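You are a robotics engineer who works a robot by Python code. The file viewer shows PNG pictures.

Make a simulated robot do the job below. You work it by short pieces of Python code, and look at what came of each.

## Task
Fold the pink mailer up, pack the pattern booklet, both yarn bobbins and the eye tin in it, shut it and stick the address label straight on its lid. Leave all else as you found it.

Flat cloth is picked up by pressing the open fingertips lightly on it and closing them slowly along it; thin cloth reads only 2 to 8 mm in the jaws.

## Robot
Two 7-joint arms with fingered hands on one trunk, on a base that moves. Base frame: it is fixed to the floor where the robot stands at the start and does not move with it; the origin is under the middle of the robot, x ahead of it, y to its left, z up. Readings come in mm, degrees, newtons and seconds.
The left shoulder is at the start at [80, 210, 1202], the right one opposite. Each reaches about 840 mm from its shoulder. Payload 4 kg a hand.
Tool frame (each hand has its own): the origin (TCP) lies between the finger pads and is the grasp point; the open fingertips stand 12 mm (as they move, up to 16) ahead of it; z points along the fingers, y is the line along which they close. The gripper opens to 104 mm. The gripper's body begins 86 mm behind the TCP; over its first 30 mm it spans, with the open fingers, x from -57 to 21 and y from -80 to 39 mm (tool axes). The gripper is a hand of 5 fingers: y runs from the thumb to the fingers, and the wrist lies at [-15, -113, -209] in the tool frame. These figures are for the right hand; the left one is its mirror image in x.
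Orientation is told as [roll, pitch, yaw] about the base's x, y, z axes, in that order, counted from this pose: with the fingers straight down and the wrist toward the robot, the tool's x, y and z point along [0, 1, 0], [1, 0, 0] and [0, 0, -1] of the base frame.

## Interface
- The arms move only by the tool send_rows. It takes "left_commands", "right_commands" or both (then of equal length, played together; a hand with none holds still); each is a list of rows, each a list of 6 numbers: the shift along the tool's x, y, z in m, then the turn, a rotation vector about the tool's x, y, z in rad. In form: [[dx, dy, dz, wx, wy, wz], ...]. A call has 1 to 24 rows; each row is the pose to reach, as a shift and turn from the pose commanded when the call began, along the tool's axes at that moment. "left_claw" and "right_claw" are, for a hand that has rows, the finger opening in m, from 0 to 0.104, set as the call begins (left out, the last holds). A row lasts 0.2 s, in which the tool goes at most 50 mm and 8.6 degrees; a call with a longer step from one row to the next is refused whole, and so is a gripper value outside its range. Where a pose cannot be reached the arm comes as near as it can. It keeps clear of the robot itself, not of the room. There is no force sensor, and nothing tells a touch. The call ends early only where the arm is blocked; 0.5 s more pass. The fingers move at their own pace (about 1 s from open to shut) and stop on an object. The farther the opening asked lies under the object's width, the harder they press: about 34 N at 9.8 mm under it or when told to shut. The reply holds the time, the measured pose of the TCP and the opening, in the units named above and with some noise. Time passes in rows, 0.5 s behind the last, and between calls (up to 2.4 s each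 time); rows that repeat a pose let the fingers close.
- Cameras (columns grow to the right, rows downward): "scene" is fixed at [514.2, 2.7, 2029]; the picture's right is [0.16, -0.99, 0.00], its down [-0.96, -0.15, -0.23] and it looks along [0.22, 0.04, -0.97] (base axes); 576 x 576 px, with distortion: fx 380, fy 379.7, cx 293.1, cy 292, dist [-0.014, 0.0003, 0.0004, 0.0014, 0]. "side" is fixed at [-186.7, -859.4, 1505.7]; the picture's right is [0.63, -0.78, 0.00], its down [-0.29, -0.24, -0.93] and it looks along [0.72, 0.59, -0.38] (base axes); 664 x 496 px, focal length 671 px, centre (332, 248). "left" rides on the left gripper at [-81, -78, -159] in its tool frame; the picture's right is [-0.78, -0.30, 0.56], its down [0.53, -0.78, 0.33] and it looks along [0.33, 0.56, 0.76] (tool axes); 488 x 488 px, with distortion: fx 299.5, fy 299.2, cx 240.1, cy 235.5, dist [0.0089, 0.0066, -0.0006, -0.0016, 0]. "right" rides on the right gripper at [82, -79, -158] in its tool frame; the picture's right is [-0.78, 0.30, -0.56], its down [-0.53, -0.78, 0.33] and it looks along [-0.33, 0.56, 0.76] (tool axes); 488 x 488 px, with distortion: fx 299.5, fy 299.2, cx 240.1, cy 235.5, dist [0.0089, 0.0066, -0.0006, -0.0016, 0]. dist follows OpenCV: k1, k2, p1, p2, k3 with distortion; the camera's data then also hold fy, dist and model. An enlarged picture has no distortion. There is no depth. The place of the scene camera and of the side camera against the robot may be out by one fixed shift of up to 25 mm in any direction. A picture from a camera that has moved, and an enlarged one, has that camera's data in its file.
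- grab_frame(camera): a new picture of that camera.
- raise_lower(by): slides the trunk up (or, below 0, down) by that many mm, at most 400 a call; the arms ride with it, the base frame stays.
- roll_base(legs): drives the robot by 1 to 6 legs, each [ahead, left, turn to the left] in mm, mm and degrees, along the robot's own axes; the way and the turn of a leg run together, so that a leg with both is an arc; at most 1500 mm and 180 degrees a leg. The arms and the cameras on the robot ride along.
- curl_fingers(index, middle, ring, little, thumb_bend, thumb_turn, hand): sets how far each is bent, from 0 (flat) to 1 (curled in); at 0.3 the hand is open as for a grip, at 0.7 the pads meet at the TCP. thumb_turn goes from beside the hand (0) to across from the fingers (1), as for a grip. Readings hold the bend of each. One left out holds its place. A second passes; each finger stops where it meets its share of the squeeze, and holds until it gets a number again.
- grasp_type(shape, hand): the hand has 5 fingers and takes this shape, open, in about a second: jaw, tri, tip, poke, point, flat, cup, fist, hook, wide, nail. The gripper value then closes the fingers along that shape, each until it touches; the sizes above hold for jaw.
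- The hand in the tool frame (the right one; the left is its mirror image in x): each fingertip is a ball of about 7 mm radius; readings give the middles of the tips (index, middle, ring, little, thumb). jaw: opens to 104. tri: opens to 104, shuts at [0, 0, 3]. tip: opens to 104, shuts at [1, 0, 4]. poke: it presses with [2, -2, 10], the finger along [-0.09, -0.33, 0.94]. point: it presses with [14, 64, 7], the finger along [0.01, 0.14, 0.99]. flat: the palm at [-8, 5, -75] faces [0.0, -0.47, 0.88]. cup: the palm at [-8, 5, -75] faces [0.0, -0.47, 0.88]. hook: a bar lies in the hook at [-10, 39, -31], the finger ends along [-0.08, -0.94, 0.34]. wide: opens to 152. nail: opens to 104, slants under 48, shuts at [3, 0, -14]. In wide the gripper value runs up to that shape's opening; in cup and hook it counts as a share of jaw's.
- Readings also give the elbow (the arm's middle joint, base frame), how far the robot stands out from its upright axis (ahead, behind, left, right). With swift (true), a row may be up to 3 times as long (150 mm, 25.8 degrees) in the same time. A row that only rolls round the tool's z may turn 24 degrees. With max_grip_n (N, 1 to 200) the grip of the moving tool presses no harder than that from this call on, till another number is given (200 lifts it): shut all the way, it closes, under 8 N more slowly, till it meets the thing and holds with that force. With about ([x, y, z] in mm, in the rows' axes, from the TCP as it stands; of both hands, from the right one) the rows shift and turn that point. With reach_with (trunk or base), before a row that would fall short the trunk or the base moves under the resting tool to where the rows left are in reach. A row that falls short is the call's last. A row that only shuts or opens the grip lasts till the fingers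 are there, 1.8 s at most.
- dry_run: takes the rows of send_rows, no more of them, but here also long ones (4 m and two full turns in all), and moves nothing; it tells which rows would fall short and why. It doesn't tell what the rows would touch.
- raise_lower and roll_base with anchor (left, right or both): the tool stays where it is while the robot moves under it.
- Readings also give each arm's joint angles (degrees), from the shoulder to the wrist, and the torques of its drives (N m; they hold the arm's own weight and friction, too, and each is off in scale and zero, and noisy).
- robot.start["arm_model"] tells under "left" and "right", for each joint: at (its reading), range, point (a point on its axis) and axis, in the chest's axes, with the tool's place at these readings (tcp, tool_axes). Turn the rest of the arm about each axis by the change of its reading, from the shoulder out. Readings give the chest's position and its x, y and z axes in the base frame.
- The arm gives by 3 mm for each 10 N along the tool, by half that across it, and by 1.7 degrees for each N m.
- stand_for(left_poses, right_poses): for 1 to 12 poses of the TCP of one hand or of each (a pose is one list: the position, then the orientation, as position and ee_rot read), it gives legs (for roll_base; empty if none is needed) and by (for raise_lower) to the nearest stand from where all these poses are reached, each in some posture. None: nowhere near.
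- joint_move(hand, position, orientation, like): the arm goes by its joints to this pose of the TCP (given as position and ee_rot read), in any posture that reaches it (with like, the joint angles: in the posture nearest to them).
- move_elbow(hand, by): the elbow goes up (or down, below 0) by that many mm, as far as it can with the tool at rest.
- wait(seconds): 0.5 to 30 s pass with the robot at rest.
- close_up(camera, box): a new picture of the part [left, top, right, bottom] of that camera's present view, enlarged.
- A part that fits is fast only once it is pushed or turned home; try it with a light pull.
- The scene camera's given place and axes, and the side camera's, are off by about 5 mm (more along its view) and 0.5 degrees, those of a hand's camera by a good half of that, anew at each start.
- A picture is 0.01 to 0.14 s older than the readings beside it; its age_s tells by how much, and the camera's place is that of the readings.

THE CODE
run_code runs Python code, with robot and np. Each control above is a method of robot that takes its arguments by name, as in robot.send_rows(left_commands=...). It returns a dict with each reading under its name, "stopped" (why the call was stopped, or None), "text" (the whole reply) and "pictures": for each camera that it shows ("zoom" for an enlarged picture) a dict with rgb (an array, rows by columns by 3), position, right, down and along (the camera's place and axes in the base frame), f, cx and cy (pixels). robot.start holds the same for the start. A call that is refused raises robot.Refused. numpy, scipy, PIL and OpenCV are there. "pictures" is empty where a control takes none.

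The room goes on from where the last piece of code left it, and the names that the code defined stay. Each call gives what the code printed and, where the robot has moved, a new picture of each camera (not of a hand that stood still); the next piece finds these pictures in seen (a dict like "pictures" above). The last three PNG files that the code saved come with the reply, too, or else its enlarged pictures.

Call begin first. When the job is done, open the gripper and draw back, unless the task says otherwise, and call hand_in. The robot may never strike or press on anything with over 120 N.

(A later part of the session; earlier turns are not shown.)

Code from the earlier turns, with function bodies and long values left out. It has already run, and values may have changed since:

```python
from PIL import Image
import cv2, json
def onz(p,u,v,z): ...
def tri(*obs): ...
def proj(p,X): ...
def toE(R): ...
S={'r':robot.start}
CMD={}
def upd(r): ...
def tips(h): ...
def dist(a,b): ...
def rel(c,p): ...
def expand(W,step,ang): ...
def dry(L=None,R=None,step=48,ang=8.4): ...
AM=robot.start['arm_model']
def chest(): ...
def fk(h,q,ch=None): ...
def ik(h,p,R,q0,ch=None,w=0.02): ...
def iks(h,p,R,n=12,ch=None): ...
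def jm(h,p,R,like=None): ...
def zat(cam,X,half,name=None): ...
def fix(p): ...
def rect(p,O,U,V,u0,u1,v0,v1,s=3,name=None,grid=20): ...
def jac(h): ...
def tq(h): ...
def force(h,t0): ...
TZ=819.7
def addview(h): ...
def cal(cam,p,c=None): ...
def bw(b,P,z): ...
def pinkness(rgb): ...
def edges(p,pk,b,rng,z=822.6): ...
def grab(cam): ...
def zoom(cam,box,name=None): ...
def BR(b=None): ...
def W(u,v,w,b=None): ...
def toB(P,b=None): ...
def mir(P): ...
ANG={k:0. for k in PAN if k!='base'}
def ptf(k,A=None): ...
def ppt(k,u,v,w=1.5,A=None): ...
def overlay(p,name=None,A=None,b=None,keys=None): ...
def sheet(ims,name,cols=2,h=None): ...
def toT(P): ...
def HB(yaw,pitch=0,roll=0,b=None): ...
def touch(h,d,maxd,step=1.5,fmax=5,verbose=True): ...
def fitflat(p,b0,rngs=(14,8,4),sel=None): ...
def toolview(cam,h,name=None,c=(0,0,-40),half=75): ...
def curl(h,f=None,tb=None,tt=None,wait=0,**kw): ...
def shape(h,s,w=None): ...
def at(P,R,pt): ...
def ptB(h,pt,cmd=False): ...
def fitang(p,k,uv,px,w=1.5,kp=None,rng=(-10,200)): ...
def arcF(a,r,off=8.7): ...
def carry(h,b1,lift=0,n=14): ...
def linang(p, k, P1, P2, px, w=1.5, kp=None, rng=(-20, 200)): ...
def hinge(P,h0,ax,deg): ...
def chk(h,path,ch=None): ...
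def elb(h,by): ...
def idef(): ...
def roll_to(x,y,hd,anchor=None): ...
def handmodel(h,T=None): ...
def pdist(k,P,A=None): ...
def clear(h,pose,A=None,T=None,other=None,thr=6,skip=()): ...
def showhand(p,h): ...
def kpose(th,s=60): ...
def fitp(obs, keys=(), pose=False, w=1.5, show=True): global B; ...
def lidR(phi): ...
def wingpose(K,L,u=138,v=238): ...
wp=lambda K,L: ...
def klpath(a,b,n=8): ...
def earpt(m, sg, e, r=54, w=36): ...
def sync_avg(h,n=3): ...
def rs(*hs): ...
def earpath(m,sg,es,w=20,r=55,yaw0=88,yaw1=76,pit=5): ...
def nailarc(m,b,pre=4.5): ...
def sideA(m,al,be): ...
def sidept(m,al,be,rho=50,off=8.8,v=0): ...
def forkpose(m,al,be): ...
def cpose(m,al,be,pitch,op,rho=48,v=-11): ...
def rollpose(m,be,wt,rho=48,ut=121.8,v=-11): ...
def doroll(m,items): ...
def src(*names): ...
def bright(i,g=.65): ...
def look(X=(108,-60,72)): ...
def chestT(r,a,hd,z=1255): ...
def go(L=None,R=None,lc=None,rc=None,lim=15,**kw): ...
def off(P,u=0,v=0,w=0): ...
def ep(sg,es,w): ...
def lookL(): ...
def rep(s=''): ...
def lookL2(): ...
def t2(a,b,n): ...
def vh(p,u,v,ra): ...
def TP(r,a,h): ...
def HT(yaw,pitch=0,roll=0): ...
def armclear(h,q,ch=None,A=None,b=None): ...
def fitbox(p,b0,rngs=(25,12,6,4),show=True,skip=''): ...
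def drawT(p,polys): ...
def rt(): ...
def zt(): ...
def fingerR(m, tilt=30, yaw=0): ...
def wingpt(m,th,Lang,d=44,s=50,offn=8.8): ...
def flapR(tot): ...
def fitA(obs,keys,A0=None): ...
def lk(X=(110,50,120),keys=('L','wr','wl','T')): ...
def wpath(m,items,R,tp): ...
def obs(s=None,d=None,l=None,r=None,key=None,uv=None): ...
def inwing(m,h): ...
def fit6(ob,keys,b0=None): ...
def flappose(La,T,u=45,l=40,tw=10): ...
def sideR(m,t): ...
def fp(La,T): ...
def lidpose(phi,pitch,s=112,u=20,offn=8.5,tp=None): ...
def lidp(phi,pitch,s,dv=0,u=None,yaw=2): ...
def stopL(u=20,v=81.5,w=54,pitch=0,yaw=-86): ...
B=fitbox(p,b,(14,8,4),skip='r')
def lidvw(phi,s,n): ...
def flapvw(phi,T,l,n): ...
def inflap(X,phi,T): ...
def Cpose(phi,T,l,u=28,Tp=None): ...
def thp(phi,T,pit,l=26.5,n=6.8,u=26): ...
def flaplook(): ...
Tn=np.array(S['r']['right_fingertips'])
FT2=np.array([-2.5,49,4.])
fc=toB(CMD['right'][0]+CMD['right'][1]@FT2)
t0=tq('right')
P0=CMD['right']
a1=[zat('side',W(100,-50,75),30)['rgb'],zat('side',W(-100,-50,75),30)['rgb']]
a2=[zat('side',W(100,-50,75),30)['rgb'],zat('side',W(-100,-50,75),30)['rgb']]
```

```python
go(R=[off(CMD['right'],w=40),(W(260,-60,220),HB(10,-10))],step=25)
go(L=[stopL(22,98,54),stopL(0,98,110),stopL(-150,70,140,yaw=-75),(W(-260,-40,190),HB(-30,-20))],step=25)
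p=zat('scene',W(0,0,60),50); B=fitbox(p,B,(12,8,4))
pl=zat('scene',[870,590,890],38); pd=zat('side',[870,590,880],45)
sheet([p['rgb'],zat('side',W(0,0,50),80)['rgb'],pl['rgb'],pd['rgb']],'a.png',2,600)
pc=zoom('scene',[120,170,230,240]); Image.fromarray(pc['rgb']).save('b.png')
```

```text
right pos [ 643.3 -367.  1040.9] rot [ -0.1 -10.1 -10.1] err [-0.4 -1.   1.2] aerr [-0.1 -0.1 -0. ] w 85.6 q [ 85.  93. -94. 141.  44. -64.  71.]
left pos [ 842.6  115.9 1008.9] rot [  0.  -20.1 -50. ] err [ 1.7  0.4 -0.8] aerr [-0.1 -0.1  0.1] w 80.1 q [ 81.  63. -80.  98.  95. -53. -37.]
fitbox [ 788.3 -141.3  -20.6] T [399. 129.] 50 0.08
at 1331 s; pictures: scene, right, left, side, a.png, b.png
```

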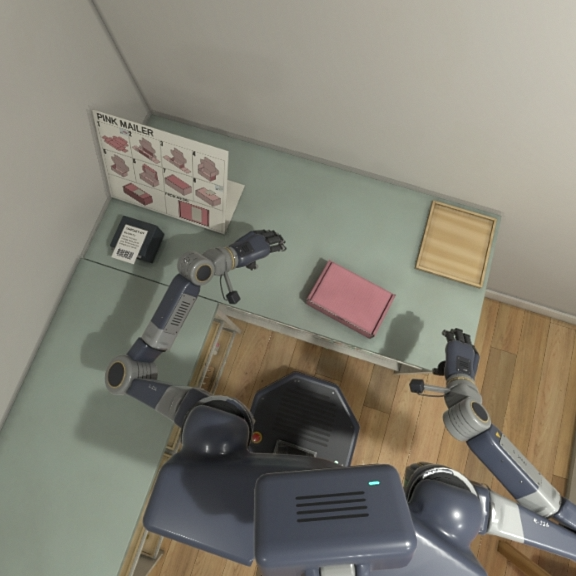

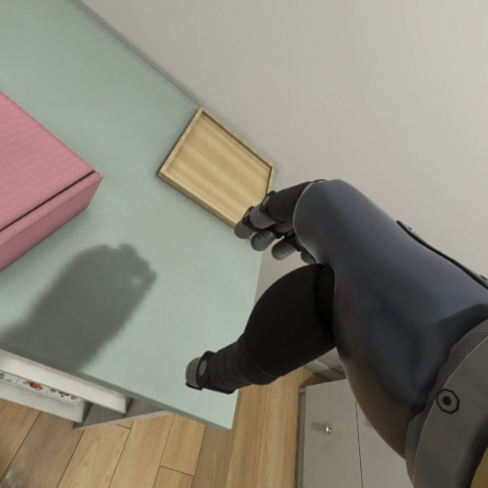

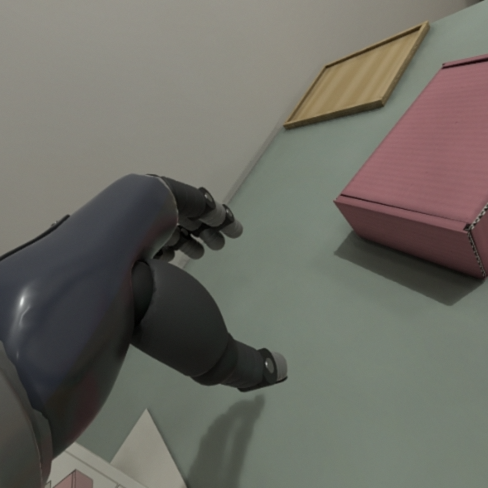

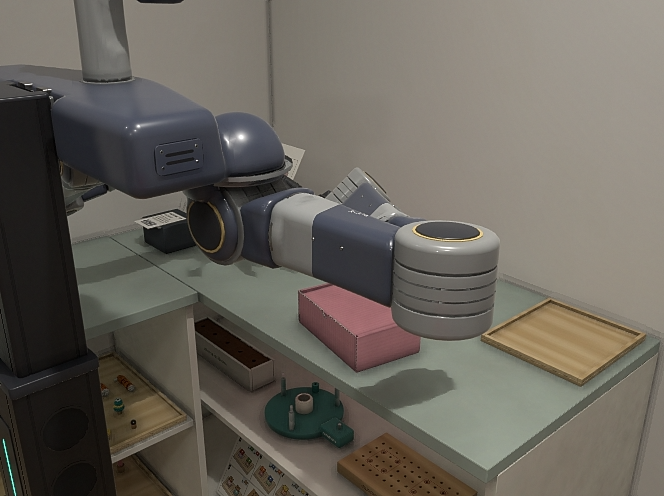

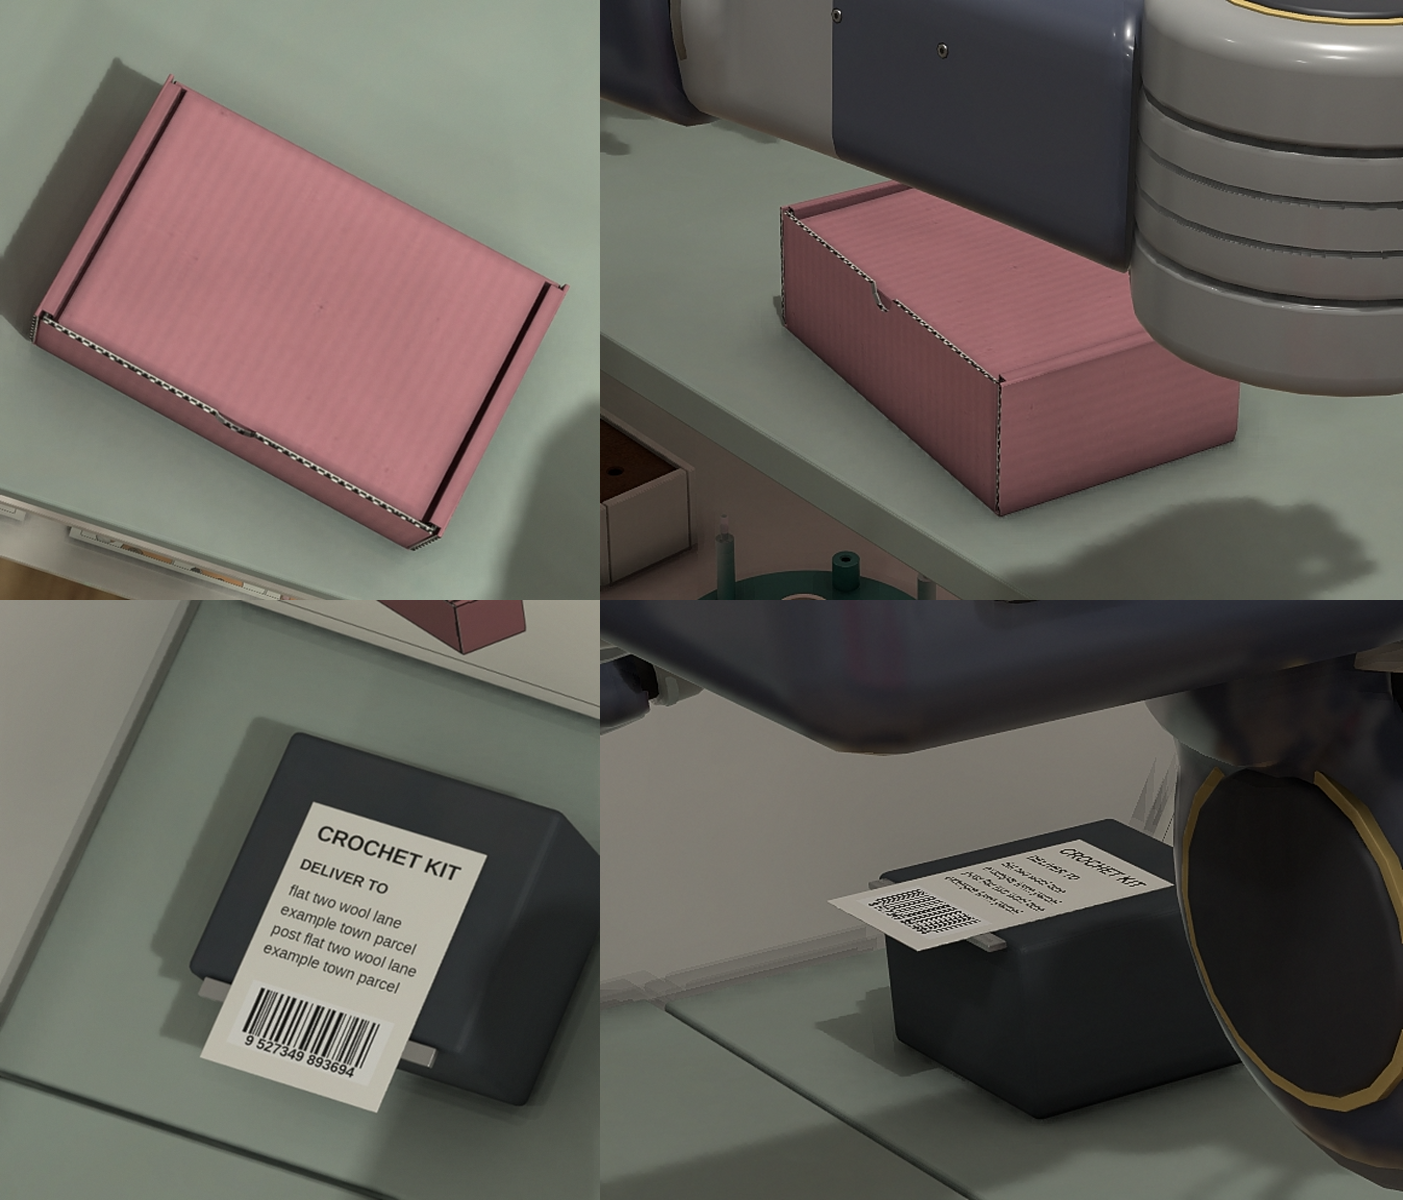

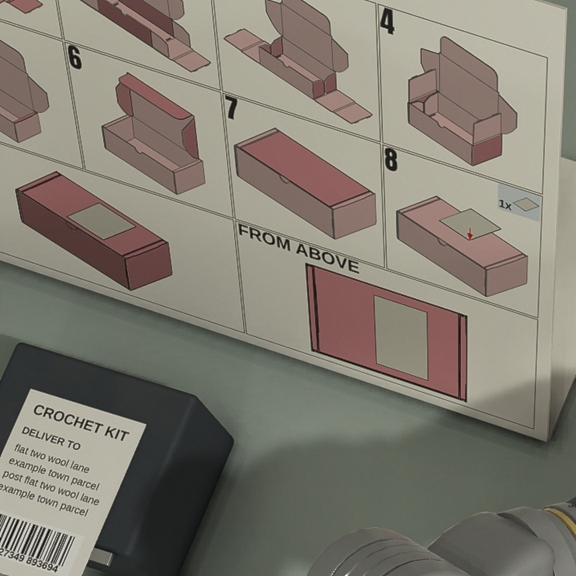

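```python
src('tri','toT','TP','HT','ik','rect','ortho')
cs=[(313,802),(487,855),(378,1112),(201,1057)]; cd=[(1083,839),(1175,885),(920,950),(827,901)]
LC=[]
for a,b_ in zip(cs,cd):
    X=tri([(pl,(np.array(a)-[0,600])*576/600),(pd,(np.array(b_)-[600,600])*496/600)]); print(X); LC.append(X[0] if isinstance(X,tuple) else X)
LC=np.array(LC); print(np.array([toT(x) for x in LC]).round(1),[np.linalg.norm(LC[i]-LC[i-1]).round(1) for i in range(4)])
```

```text
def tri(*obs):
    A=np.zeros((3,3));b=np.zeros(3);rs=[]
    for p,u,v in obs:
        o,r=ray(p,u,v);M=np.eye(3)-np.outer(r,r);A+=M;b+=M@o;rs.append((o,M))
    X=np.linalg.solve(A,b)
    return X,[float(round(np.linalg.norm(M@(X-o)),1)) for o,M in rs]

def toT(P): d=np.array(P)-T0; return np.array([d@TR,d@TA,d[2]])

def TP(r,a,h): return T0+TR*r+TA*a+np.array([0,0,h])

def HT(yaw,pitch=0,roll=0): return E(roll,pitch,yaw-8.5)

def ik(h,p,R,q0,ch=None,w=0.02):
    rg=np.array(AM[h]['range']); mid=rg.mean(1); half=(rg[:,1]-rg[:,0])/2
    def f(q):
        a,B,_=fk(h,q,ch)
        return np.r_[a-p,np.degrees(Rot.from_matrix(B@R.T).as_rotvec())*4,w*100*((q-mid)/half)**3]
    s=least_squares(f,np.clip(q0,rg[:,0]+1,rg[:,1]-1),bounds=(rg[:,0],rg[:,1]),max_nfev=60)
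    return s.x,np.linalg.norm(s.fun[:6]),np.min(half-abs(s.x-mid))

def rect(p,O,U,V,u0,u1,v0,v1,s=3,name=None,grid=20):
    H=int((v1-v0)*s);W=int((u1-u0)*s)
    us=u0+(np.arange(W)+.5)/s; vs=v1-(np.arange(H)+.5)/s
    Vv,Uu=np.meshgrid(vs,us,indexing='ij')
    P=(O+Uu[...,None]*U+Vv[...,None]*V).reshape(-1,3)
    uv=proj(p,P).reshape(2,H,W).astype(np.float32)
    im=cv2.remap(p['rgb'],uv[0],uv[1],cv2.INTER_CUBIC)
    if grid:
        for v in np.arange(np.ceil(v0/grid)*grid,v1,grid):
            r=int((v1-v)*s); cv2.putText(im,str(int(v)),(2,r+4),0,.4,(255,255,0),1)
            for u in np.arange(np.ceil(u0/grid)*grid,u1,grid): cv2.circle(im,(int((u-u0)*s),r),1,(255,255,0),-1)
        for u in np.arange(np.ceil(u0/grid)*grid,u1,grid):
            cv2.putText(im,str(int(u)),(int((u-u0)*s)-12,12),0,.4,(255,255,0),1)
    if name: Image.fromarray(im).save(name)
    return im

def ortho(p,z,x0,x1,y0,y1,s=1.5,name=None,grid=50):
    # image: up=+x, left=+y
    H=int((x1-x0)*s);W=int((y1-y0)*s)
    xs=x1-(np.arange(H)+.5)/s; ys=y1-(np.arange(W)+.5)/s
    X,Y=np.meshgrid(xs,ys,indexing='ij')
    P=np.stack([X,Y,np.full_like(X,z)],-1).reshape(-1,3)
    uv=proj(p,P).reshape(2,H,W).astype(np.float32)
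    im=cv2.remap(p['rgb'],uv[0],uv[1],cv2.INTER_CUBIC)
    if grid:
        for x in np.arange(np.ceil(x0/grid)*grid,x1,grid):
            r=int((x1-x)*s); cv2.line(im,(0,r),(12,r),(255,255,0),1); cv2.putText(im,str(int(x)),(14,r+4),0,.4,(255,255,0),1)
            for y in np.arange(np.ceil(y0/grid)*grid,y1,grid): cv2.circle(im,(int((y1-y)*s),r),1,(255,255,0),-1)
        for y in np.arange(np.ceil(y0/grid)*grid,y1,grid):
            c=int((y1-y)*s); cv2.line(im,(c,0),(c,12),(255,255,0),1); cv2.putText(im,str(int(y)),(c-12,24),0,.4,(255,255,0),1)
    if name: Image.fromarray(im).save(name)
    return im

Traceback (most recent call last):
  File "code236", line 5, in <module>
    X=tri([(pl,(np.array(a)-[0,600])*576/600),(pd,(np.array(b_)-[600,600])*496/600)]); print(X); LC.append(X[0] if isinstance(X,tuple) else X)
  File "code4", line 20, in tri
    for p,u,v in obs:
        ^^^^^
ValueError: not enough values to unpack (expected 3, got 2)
at 1331 s; pictures: none, as the robot has not moved
```

```python
LC=[]
for a,b_ in zip(cs,cd):
    X,e=tri((pl,*((np.array(a)-[0,600])*576/600)),(pd,*((np.array(b_)-[600,600])*496/600))); print(e); LC.append(X)
LC=np.array(LC); print(np.array([toT(x) for x in LC]).round(1),[np.linalg.norm(LC[i]-LC[i-1]).round(1) for i in range(4)])
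for a,b_ in [((437,1046),(1005,941)),((204,977),(870,882)),((560,812),None),((297,733),(1112,819))]:
    if b_: X,e=tri((pl,*((np.array(a)-[0,600])*576/600)),(pd,*((np.array(b_)-[600,600])*496/600))); print(toT(X).round(1),e)
full=grab('scene')
print(toT(onz(full,82,258,TZ)).round(),toT(onz(full,110,196,TZ)).round(),toT(onz(full,0,440,TZ)).round())
print(np.array(AM['left']['range']))
```

```text
[1.4, 1.4]
[0.7, 0.7]
[0.8, 0.8]
[0.6, 0.6]
[[-348.8  144.1   75.8]
 [-273.1  143.2   75.5]
 [-273.    29.3   75.9]
 [-349.2   29.4   75.9]] [np.float64(114.7), np.float64(75.7), np.float64(113.9), np.float64(76.2)]
[-262.2   61.2   74.6] [0.1, 0.1]
[-364.7   59.1   72.8] [2.1, 2.1]
[-368.5  170.1   73.8] [0.6, 0.6]
[-486.    9.    0.] [-487.  245.    0.] [-487. -590.    0.]
[[-107.  107.]
 [ -66.  124.]
 [-147.  147.]
 [   2.  147.]
 [-164.  164.]
 [-115.  115.]
 [-172.  172.]]
at 1331 s; pictures: none, as the robot has not moved
```

```python
for s_ in ('tip','tri'):
    shape('left',s_,30); go(lc=0,hold=5,max_grip_n=15,quiet=True); print(' shut',S['r']['left_fingertips']); go(lc=30,hold=3,max_grip_n=200,quiet=True)
def labP(a=42,h=75.8,t=26,r=-311): return (TP(r,a,h),HT(0,-(90-t)))
def chkT(h,path,ch=None,q=None):
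    q=np.array(S['r'][h+'_joint angles'],float) if q is None else q
    for P in path:
        q,e,mg=ik(h,*P,q,ch); pts=fk(h,q,ch)[2]; print(h,q.round(),'e',round(e,1),'mg',round(mg),'elbow',toT(pts[3]).round(),'wr',toT(pts[5]).round())
for r_,a_,hd in [(320,-330,10),(320,-400,10),(320,-400,30),(320,-330,40),(320,-480,20)]:
    ch=chestT(r_,a_,hd-8.5,1200); print(r_,a_,hd); chkT('left',[labP(-30,110),labP(),labP(30,130)],ch)
```

```text
left tip [[-0.4, 21.7, 3.9], [8.8, -3.8, -46.9], [25.9, -5.9, -55.6], [36.3, -7.8, -61.9], [-0.2, -23.4, 2.5]]
 shut [[-4.8, 3.0, 4.0], [8.9, -2.9, -55.6], [24.8, -5.1, -62.1], [36.7, -5.8, -68.1], [0.3, -5.1, 2.9]]
left tri [[-7.8, 21.3, 4.8], [9.0, 22.5, 4.3], [24.6, -7.1, -56.0], [35.9, -8.5, -62.4], [0.6, -22.7, 3.3]]
 shut [[-8.9, 3.7, 2.6], [8.3, 2.4, 3.3], [25.1, -5.5, -64.5], [37.5, -5.0, -69.9], [-0.8, -3.3, 1.7]]
320 -330 10
left [ 69.  29.  14.  56.  94. -92. -95.] e 0.0 mg 23 elbow [ -26. -260.  110.] wr [-326. -268.  100.]
left [  60.   32.   16.   45.   94.  -85. -105.] e 0.0 mg 30 elbow [ -33. -235.  117.] wr [-326. -196.   65.]
left [ 61.  31.  14.  57.  94. -84. -94.] e 0.0 mg 31 elbow [ -27. -240.  114.] wr [-326. -208.  120.]
320 -400 10
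left [ 60.  31.  15.  53.  94. -83. -98.] e 0.0 mg 32 elbow [ -28. -307.  115.] wr [-326. -268.  100.]
left [  51.   38.   22.   37.   91.  -79. -110.] e 0.0 mg 35 elbow [ -42. -270.  133.] wr [-326. -196.   65.]
left [ 52.  35.  18.  51.  92. -77. -98.] e 0.0 mg 38 elbow [ -34. -280.  125.] wr [-326. -208.  120.]
320 -400 30
left [  35.   36.    8.   45.  100.  -73. -103.] e 0.0 mg 42 elbow [ -43. -366.  127.] wr [-326. -268.  100.]
left [  23.   48.   35.   21.   83.  -73. -119.] e 0.0 mg 19 elbow [ -64. -301.  170.] wr [-326. -196.   66.]
left [  23.   43.   24.   40.   89.  -71. -104.] e 0.0 mg 38 elbow [ -46. -314.  149.] wr [-326. -208.  120.]
320 -330 40
left [  28.   36.    9.   46.   98.  -77. -102.] e 0.0 mg 38 elbow [ -36. -343.  126.] wr [-326. -268.  100.]
left [  17.   46.   28.   25.   87.  -76. -116.] e 0.0 mg 23 elbow [ -55. -287.  159.] wr [-326. -196.   66.]
left [  18.   41.   19.   42.   92.  -73. -102.] e 0.0 mg 40 elbow [ -42. -303.  142.] wr [-326. -208.  120.]
320 -480 20
left [  34.   40.   24.   40.   90.  -73. -106.] e 0.0 mg 38 elbow [ -45. -366.  141.] wr [-326. -268.  100.]
left [  35.   57.   51.    3.   68.  -69. -129.] e 0.4 mg 1 elbow [ -93. -324.  208.] wr [-326. -196.   66.]
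left [  28.   49.   32.   32.   83.  -69. -109.] e 0.0 mg 30 elbow [ -55. -327.  170.] wr [-326. -208.  120.]
at 1347 s; pictures: scene, left, side
```

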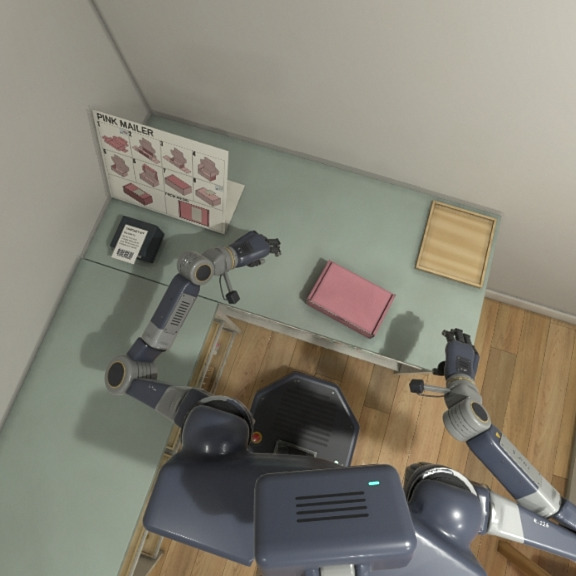

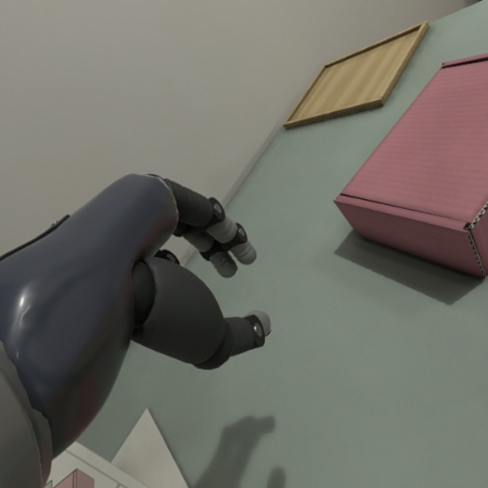

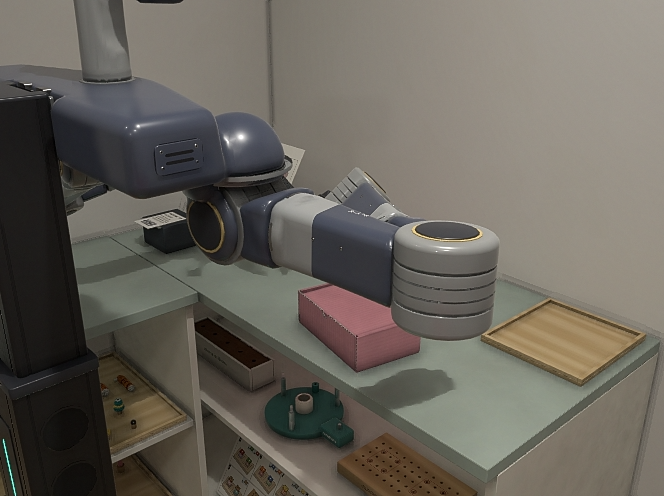

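```python
print(toT(CMD['left'][0]).round(),toT(CMD['right'][0]).round(),S['r']['robot x, y, heading'])
pathL=[(TP(80,60,220),HT(-25,-35)),(TP(-30,-60,220),HT(-10,-55))]
chkT('left',pathL)
go(L=pathL,R=(TP(640,20,230),HT(15,-25)),step=30)
print(toT(S['r']['left_elbow']).round(),toT(S['r']['right_elbow']).round())
P=TP(322,-335,0); roll_to(P[0],P[1],1.5)
print(toT(CMD['left'][0]).round(),toT(S['r']['left_elbow']).round(),S['r']['chest position'])
```

```text
[137. 143. 190.] [642.  19. 220.] [296.7, -74.0, -8.6]
left [ 62.  14. -10. 115.  70. -91. -48.] e 0.0 mg 24 elbow [ 144. -267.  120.] wr [ -24. -127.  326.]
left [  62.    7.   31.  106.   93. -102.  -67.] e 0.0 mg 13 elbow [ 184. -272.  115.] wr [ -86. -290.  247.]
left pos [ 663.6  310.9 1039.9] rot [  0.  -54.8 -18.4] err [-1.5  0.4  0.2] aerr [0.1 0.2 0.1] w 29.0 q [ 98.   6.  -7. 107.  96. -99. -67.]
right pos [ 644.9 -362.6 1050.8] rot [ -0.2 -25.2   6.3] err [-0.3  1.3  1.1] aerr [-0.2 -0.2 -0.3] w 85.6 q [ 106.   87. -106.  141.   32.  -29.   50.]
[ 187. -295.  113.] [ 895. -391.  408.]
[341.4, 9.4, 1.7] None [ 315.7 -335.6 -819.7]
[-160. -110.  220.] [  93. -297.  118.] [342.1, 6.1, 1236.0]
at 1352 s; pictures: scene, right, left, side
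```

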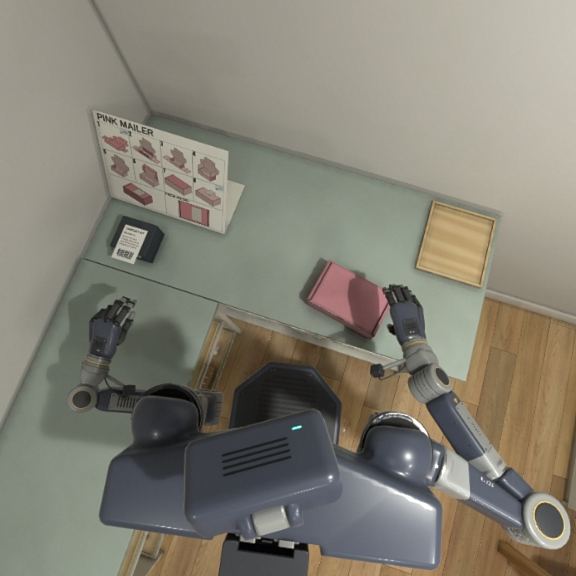

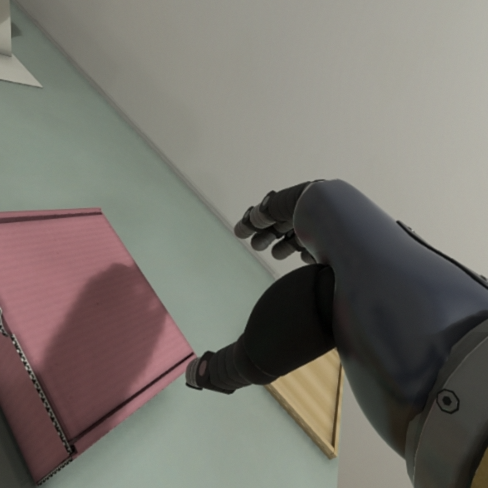

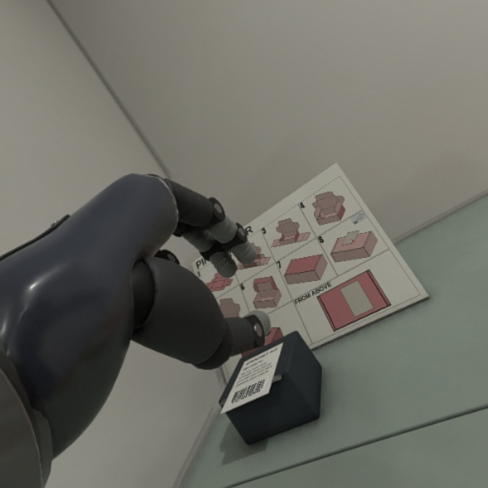

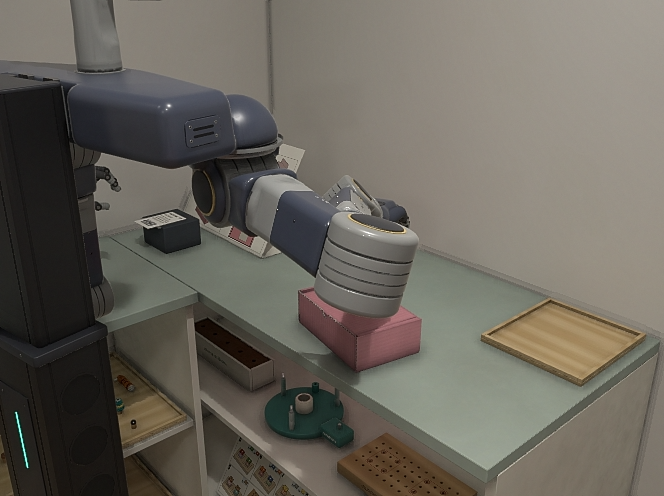

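```python
pc=zoom('left',[290,200,410,340]); Image.fromarray(pc['rgb']).save('b.png')
path=[labP(-90,170,32,-240),labP(-40,105,28),labP(-20,80,27)]
chkT('left',path)
go(L=path[:2],lc=36,step=25); print(toT(S['r']['left_elbow']).round(),S['r']['chest position'])
go(L=path[2],step=15); rs('left'); print(toT(S['r']['left_elbow']).round())
def labview(X=None,hs=38,hd=45,hl=90):
    X=TP(-311,55,76) if X is None else X
    P4=(zat('scene',X,hs),zat('side',X,hd),zat('left',X,hl)); S['lv']=P4
    ims=[]
    for q in P4:
        im=q['rgb'].copy(); cv2.polylines(im,[(proj(q,LC).T*16).astype(np.int32)],True,(0,255,255),1,cv2.LINE_AA,4); ims.append(im)
    sheet(ims,'a.png',3,560)
labview()
```

```text
left [ 70.  16.  20.  82.  91. -99. -81.] e 0.0 mg 16 elbow [  35. -276.  124.] wr [-255. -328.  185.]
left [  71.   30.   14.   49.   92.  -93. -102.] e 0.0 mg 22 elbow [ -29. -269.  146.] wr [-326. -278.  103.]
left [  69.   31.   14.   41.   92.  -92. -108.] e 0.0 mg 23 elbow [ -35. -262.  150.] wr [-326. -258.   74.]
left pos [728.3 585.8 924.4] rot [  0.1 -62.3  -8.4] err [ 1.9  0.3 -0.3] aerr [ 0.  -0.3  0.2] w 34.6 q [  79.   29.   -3.   49.  101.  -89. -102.]
[ -26. -294.  143.] [342.1, 5.9, 1236.2]
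left pos [746.6 583.  899.2] rot [  0.7 -63.3  -8.9] err [ 0.4  0.5 -0.5] aerr [ 0.3 -0.3  0.2] w 34.6 q [  76.   31.   -2.   41.  102.  -88. -109.]
left pos [746.3 583.2 899.1] rot [  0.5 -63.1  -8.9] err [ 0.1  0.7 -0.6] aerr [ 0.2 -0.1  0. ] w 34.6 q [  75.   30.    1.   41.  100.  -89. -109.]
[ -35. -283.  146.]
at 1356 s; pictures: scene, left, side, b.png, a.png
```

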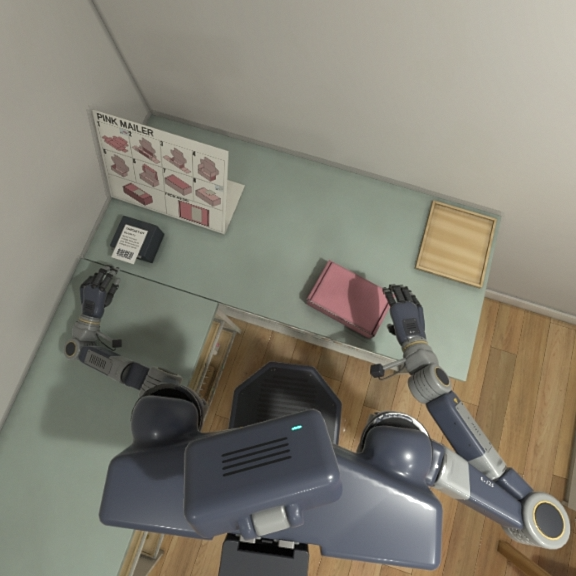

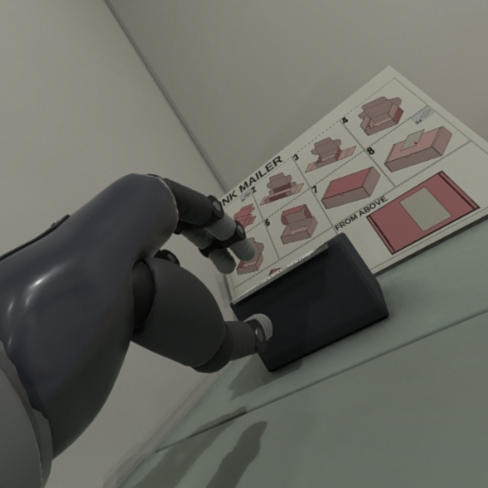

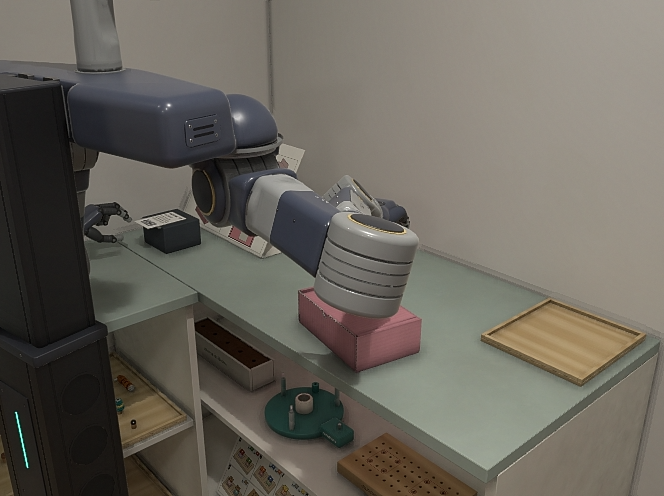

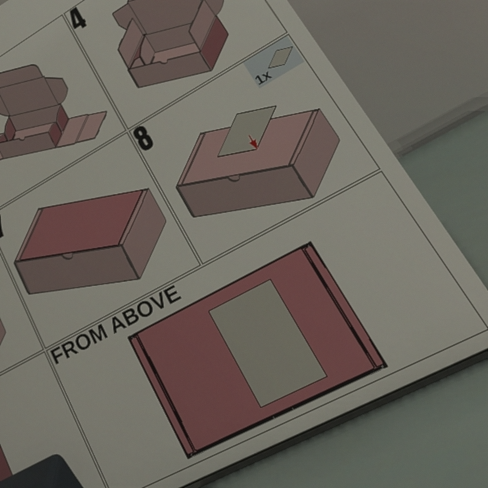

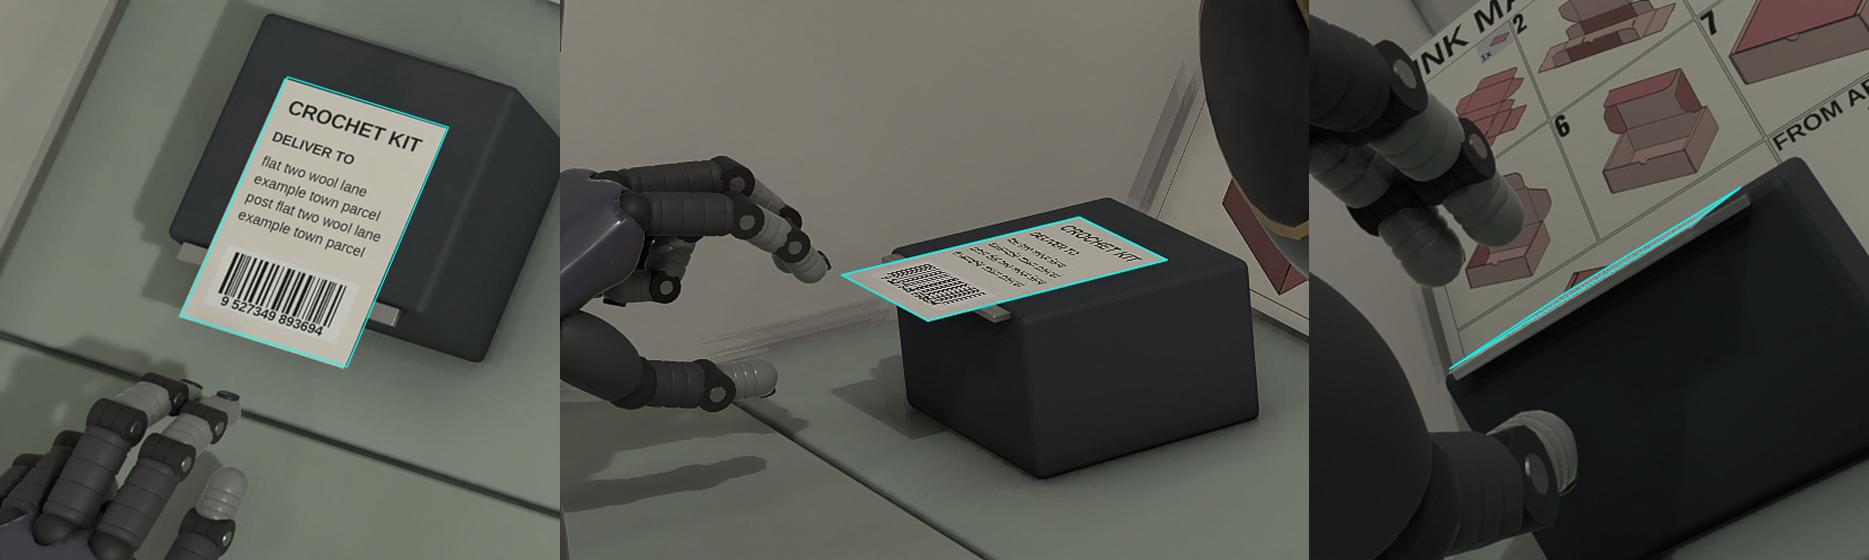

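```python
go(L=[labP(15,79,27),labP(43,79,27)],lc=30,step=8)
print(np.array([toT(x) for x in tips('left')]).round(1),toT(S['r']['left_elbow']).round())
labview(hs=25,hd=28,hl=80)
```

```text
left pos [807.8 573.1 897.6] rot [  0.6 -63.1  -9. ] err [-0.7 -0.1 -1.1] aerr [ 0.3 -0.1  0. ] w 31.3 q [  66.   33.    2.   38.  103.  -82. -112.]
[[-301.5   56.    96.2]
 [-319.5   55.9   95.5]
 [-335.6  -10.9   97.4]
 [-346.1  -15.8   98.4]
 [-311.1   33.8   56.4]] [ -43. -259.  152.]
at 1358 s; pictures: scene, left, side, a.png
```

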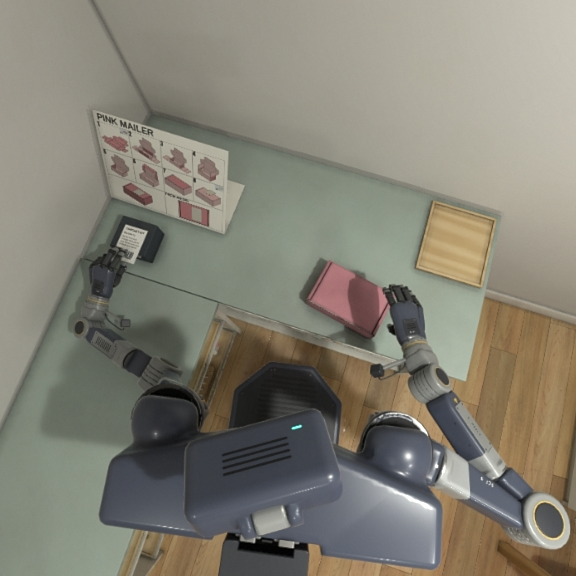

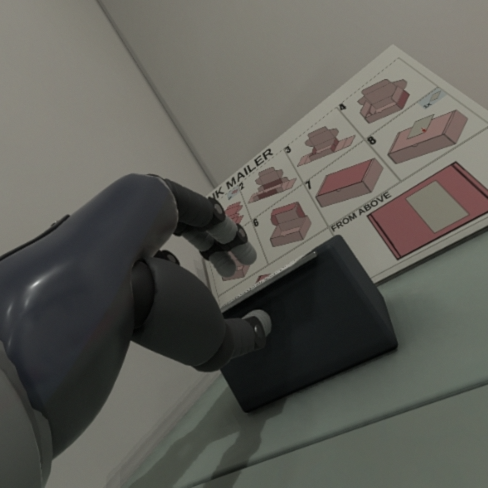

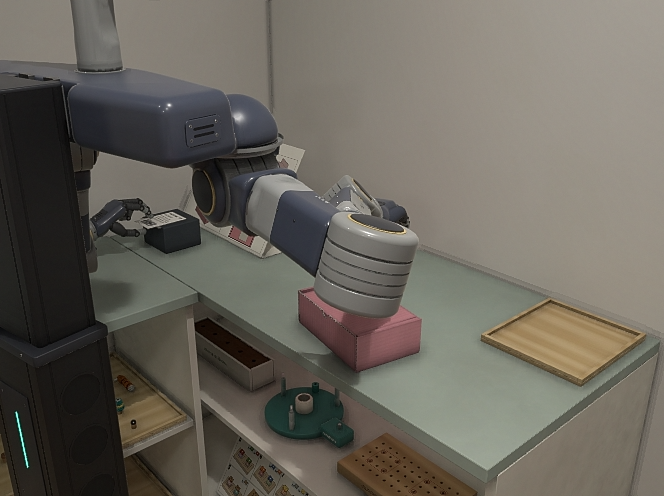

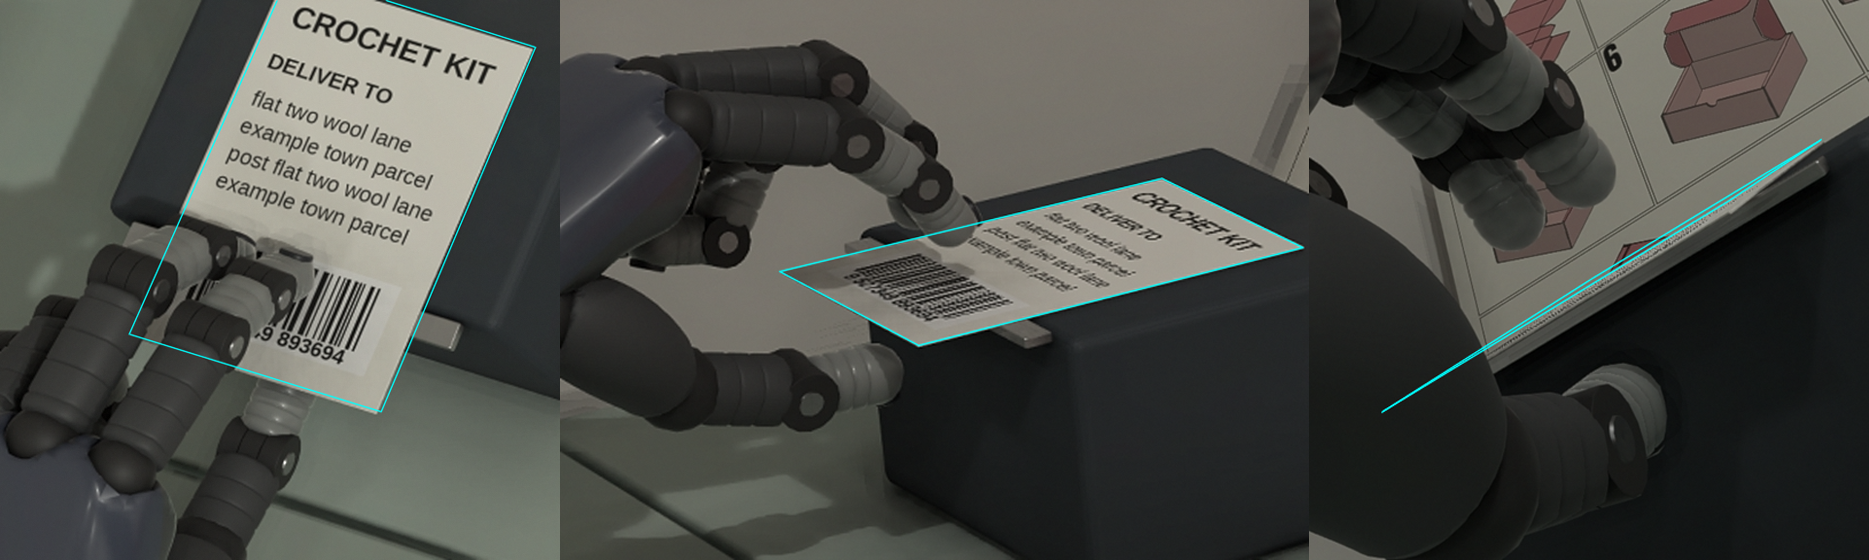

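```python
go(lc=0,hold=6,max_grip_n=10)
print(S['r']['left_fingertips'],np.array([toT(x) for x in tips('left')]).round(1))
labview(hs=25,hd=28,hl=80)
```

```text
left pos [807.8 573.8 899.8] rot [  0.  -63.1  -8.3] err [-0.7  0.6  1.1] aerr [-0.  -0.1  0.2] w 0.0 q [  66.   33.    2.   38.  103.  -82. -112.]
[[-8.7, 4.1, 4.0], [8.8, 5.1, 3.0], [24.2, -5.7, -63.5], [37.0, -7.2, -68.9], [0.0, -8.1, 1.7]] [[-302.8   47.7   81.9]
 [-320.3   47.2   83.3]
 [-335.5  -17.1  103.7]
 [-348.2  -22.6  104.9]
 [-311.5   40.1   72.1]]
at 1361 s; pictures: scene, left, side, a.png
```

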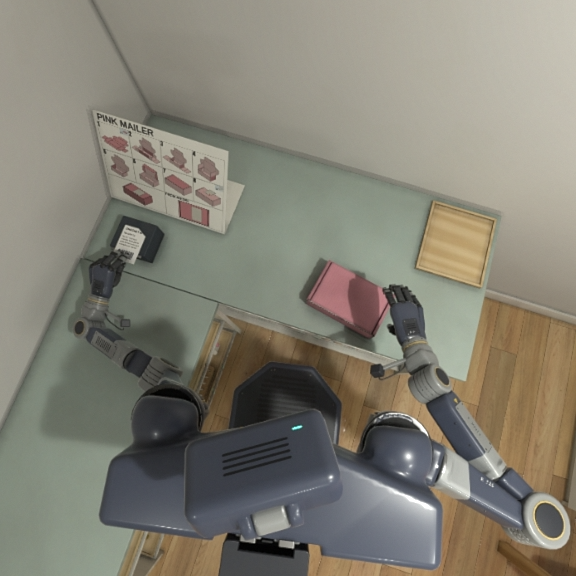

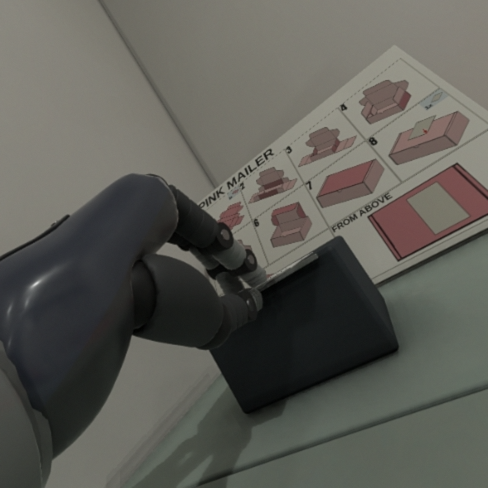

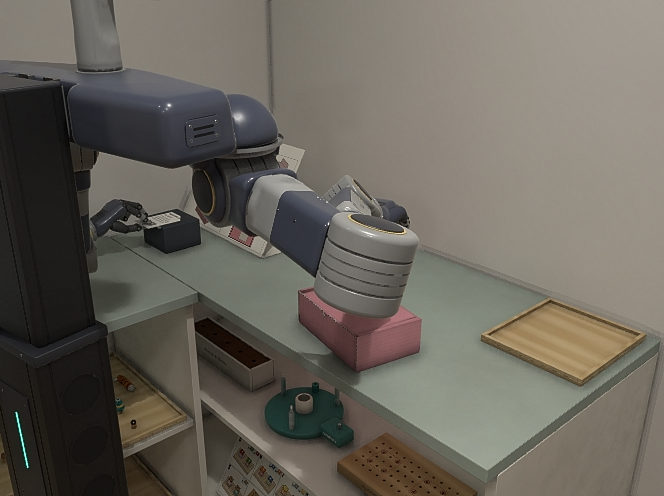

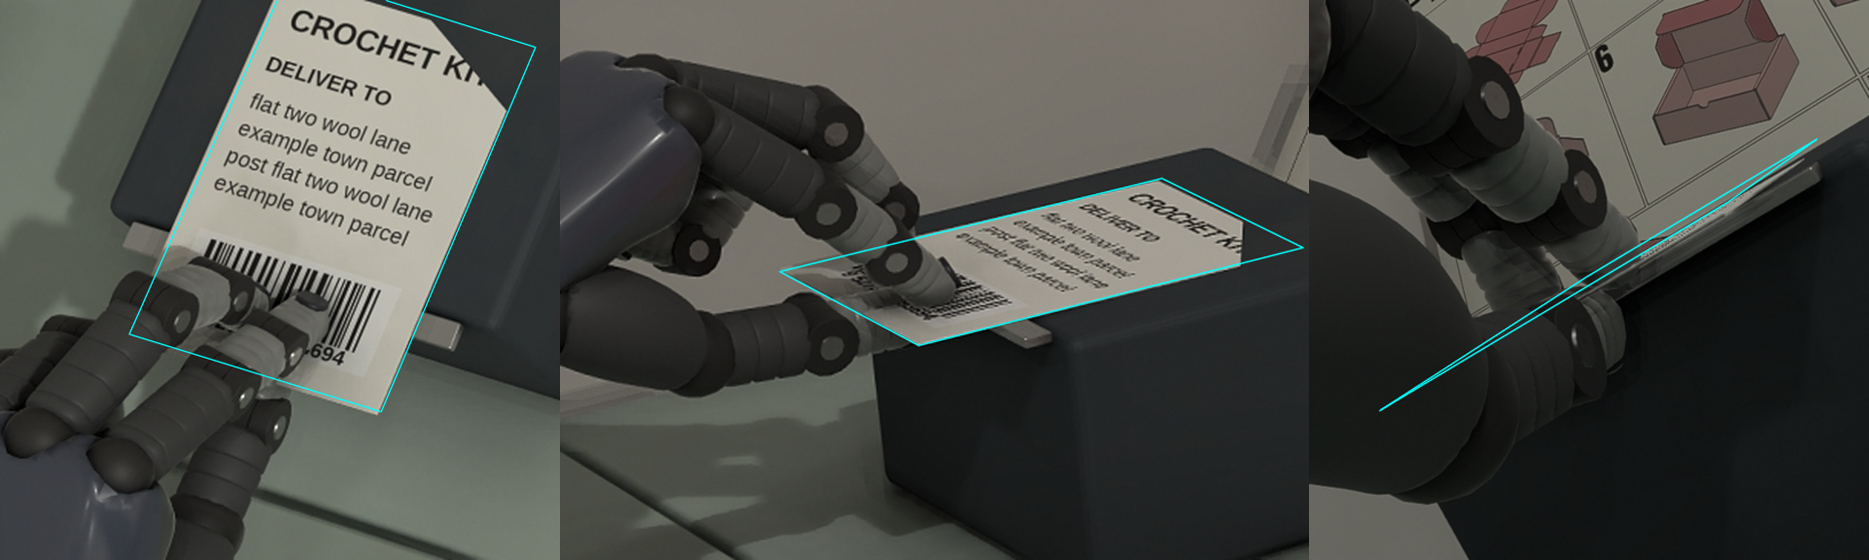

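```python
t0=tq('left')
go(L=labP(43,84,27),step=1.5); print(force('left',t0))
go(L=labP(42,90,27),step=1.5); print(force('left',t0))
print(S['r']['left_fingertips'])
labview(TP(-311,85,76),hs=36,hd=42,hl=110)
```

```text
left pos [808.9 572.5 904.7] rot [  0.  -63.   -8.4] err [ 0.4 -0.7  1. ] aerr [-0.   0.   0.1] w 0.0 q [  66.   32.    2.   39.  102.  -81. -110.]
[-0.7  0.2 -1.1]
left pos [807.3 572.3 909.5] rot [  0.1 -63.   -8.4] err [-0.2 -1.1 -0.2] aerr [ 0.  -0.   0.2] w 0.0 q [  66.   32.    2.   41.  102.  -81. -109.]
[ 0.5  0.2 -1.7]
[[-8.4, 2.8, 3.0], [9.1, 3.6, 3.6], [24.9, -4.6, -66.0], [37.0, -5.7, -70.5], [0.0, -7.1, 1.5]]
at 1363 s; pictures: scene, left, side, a.png
```

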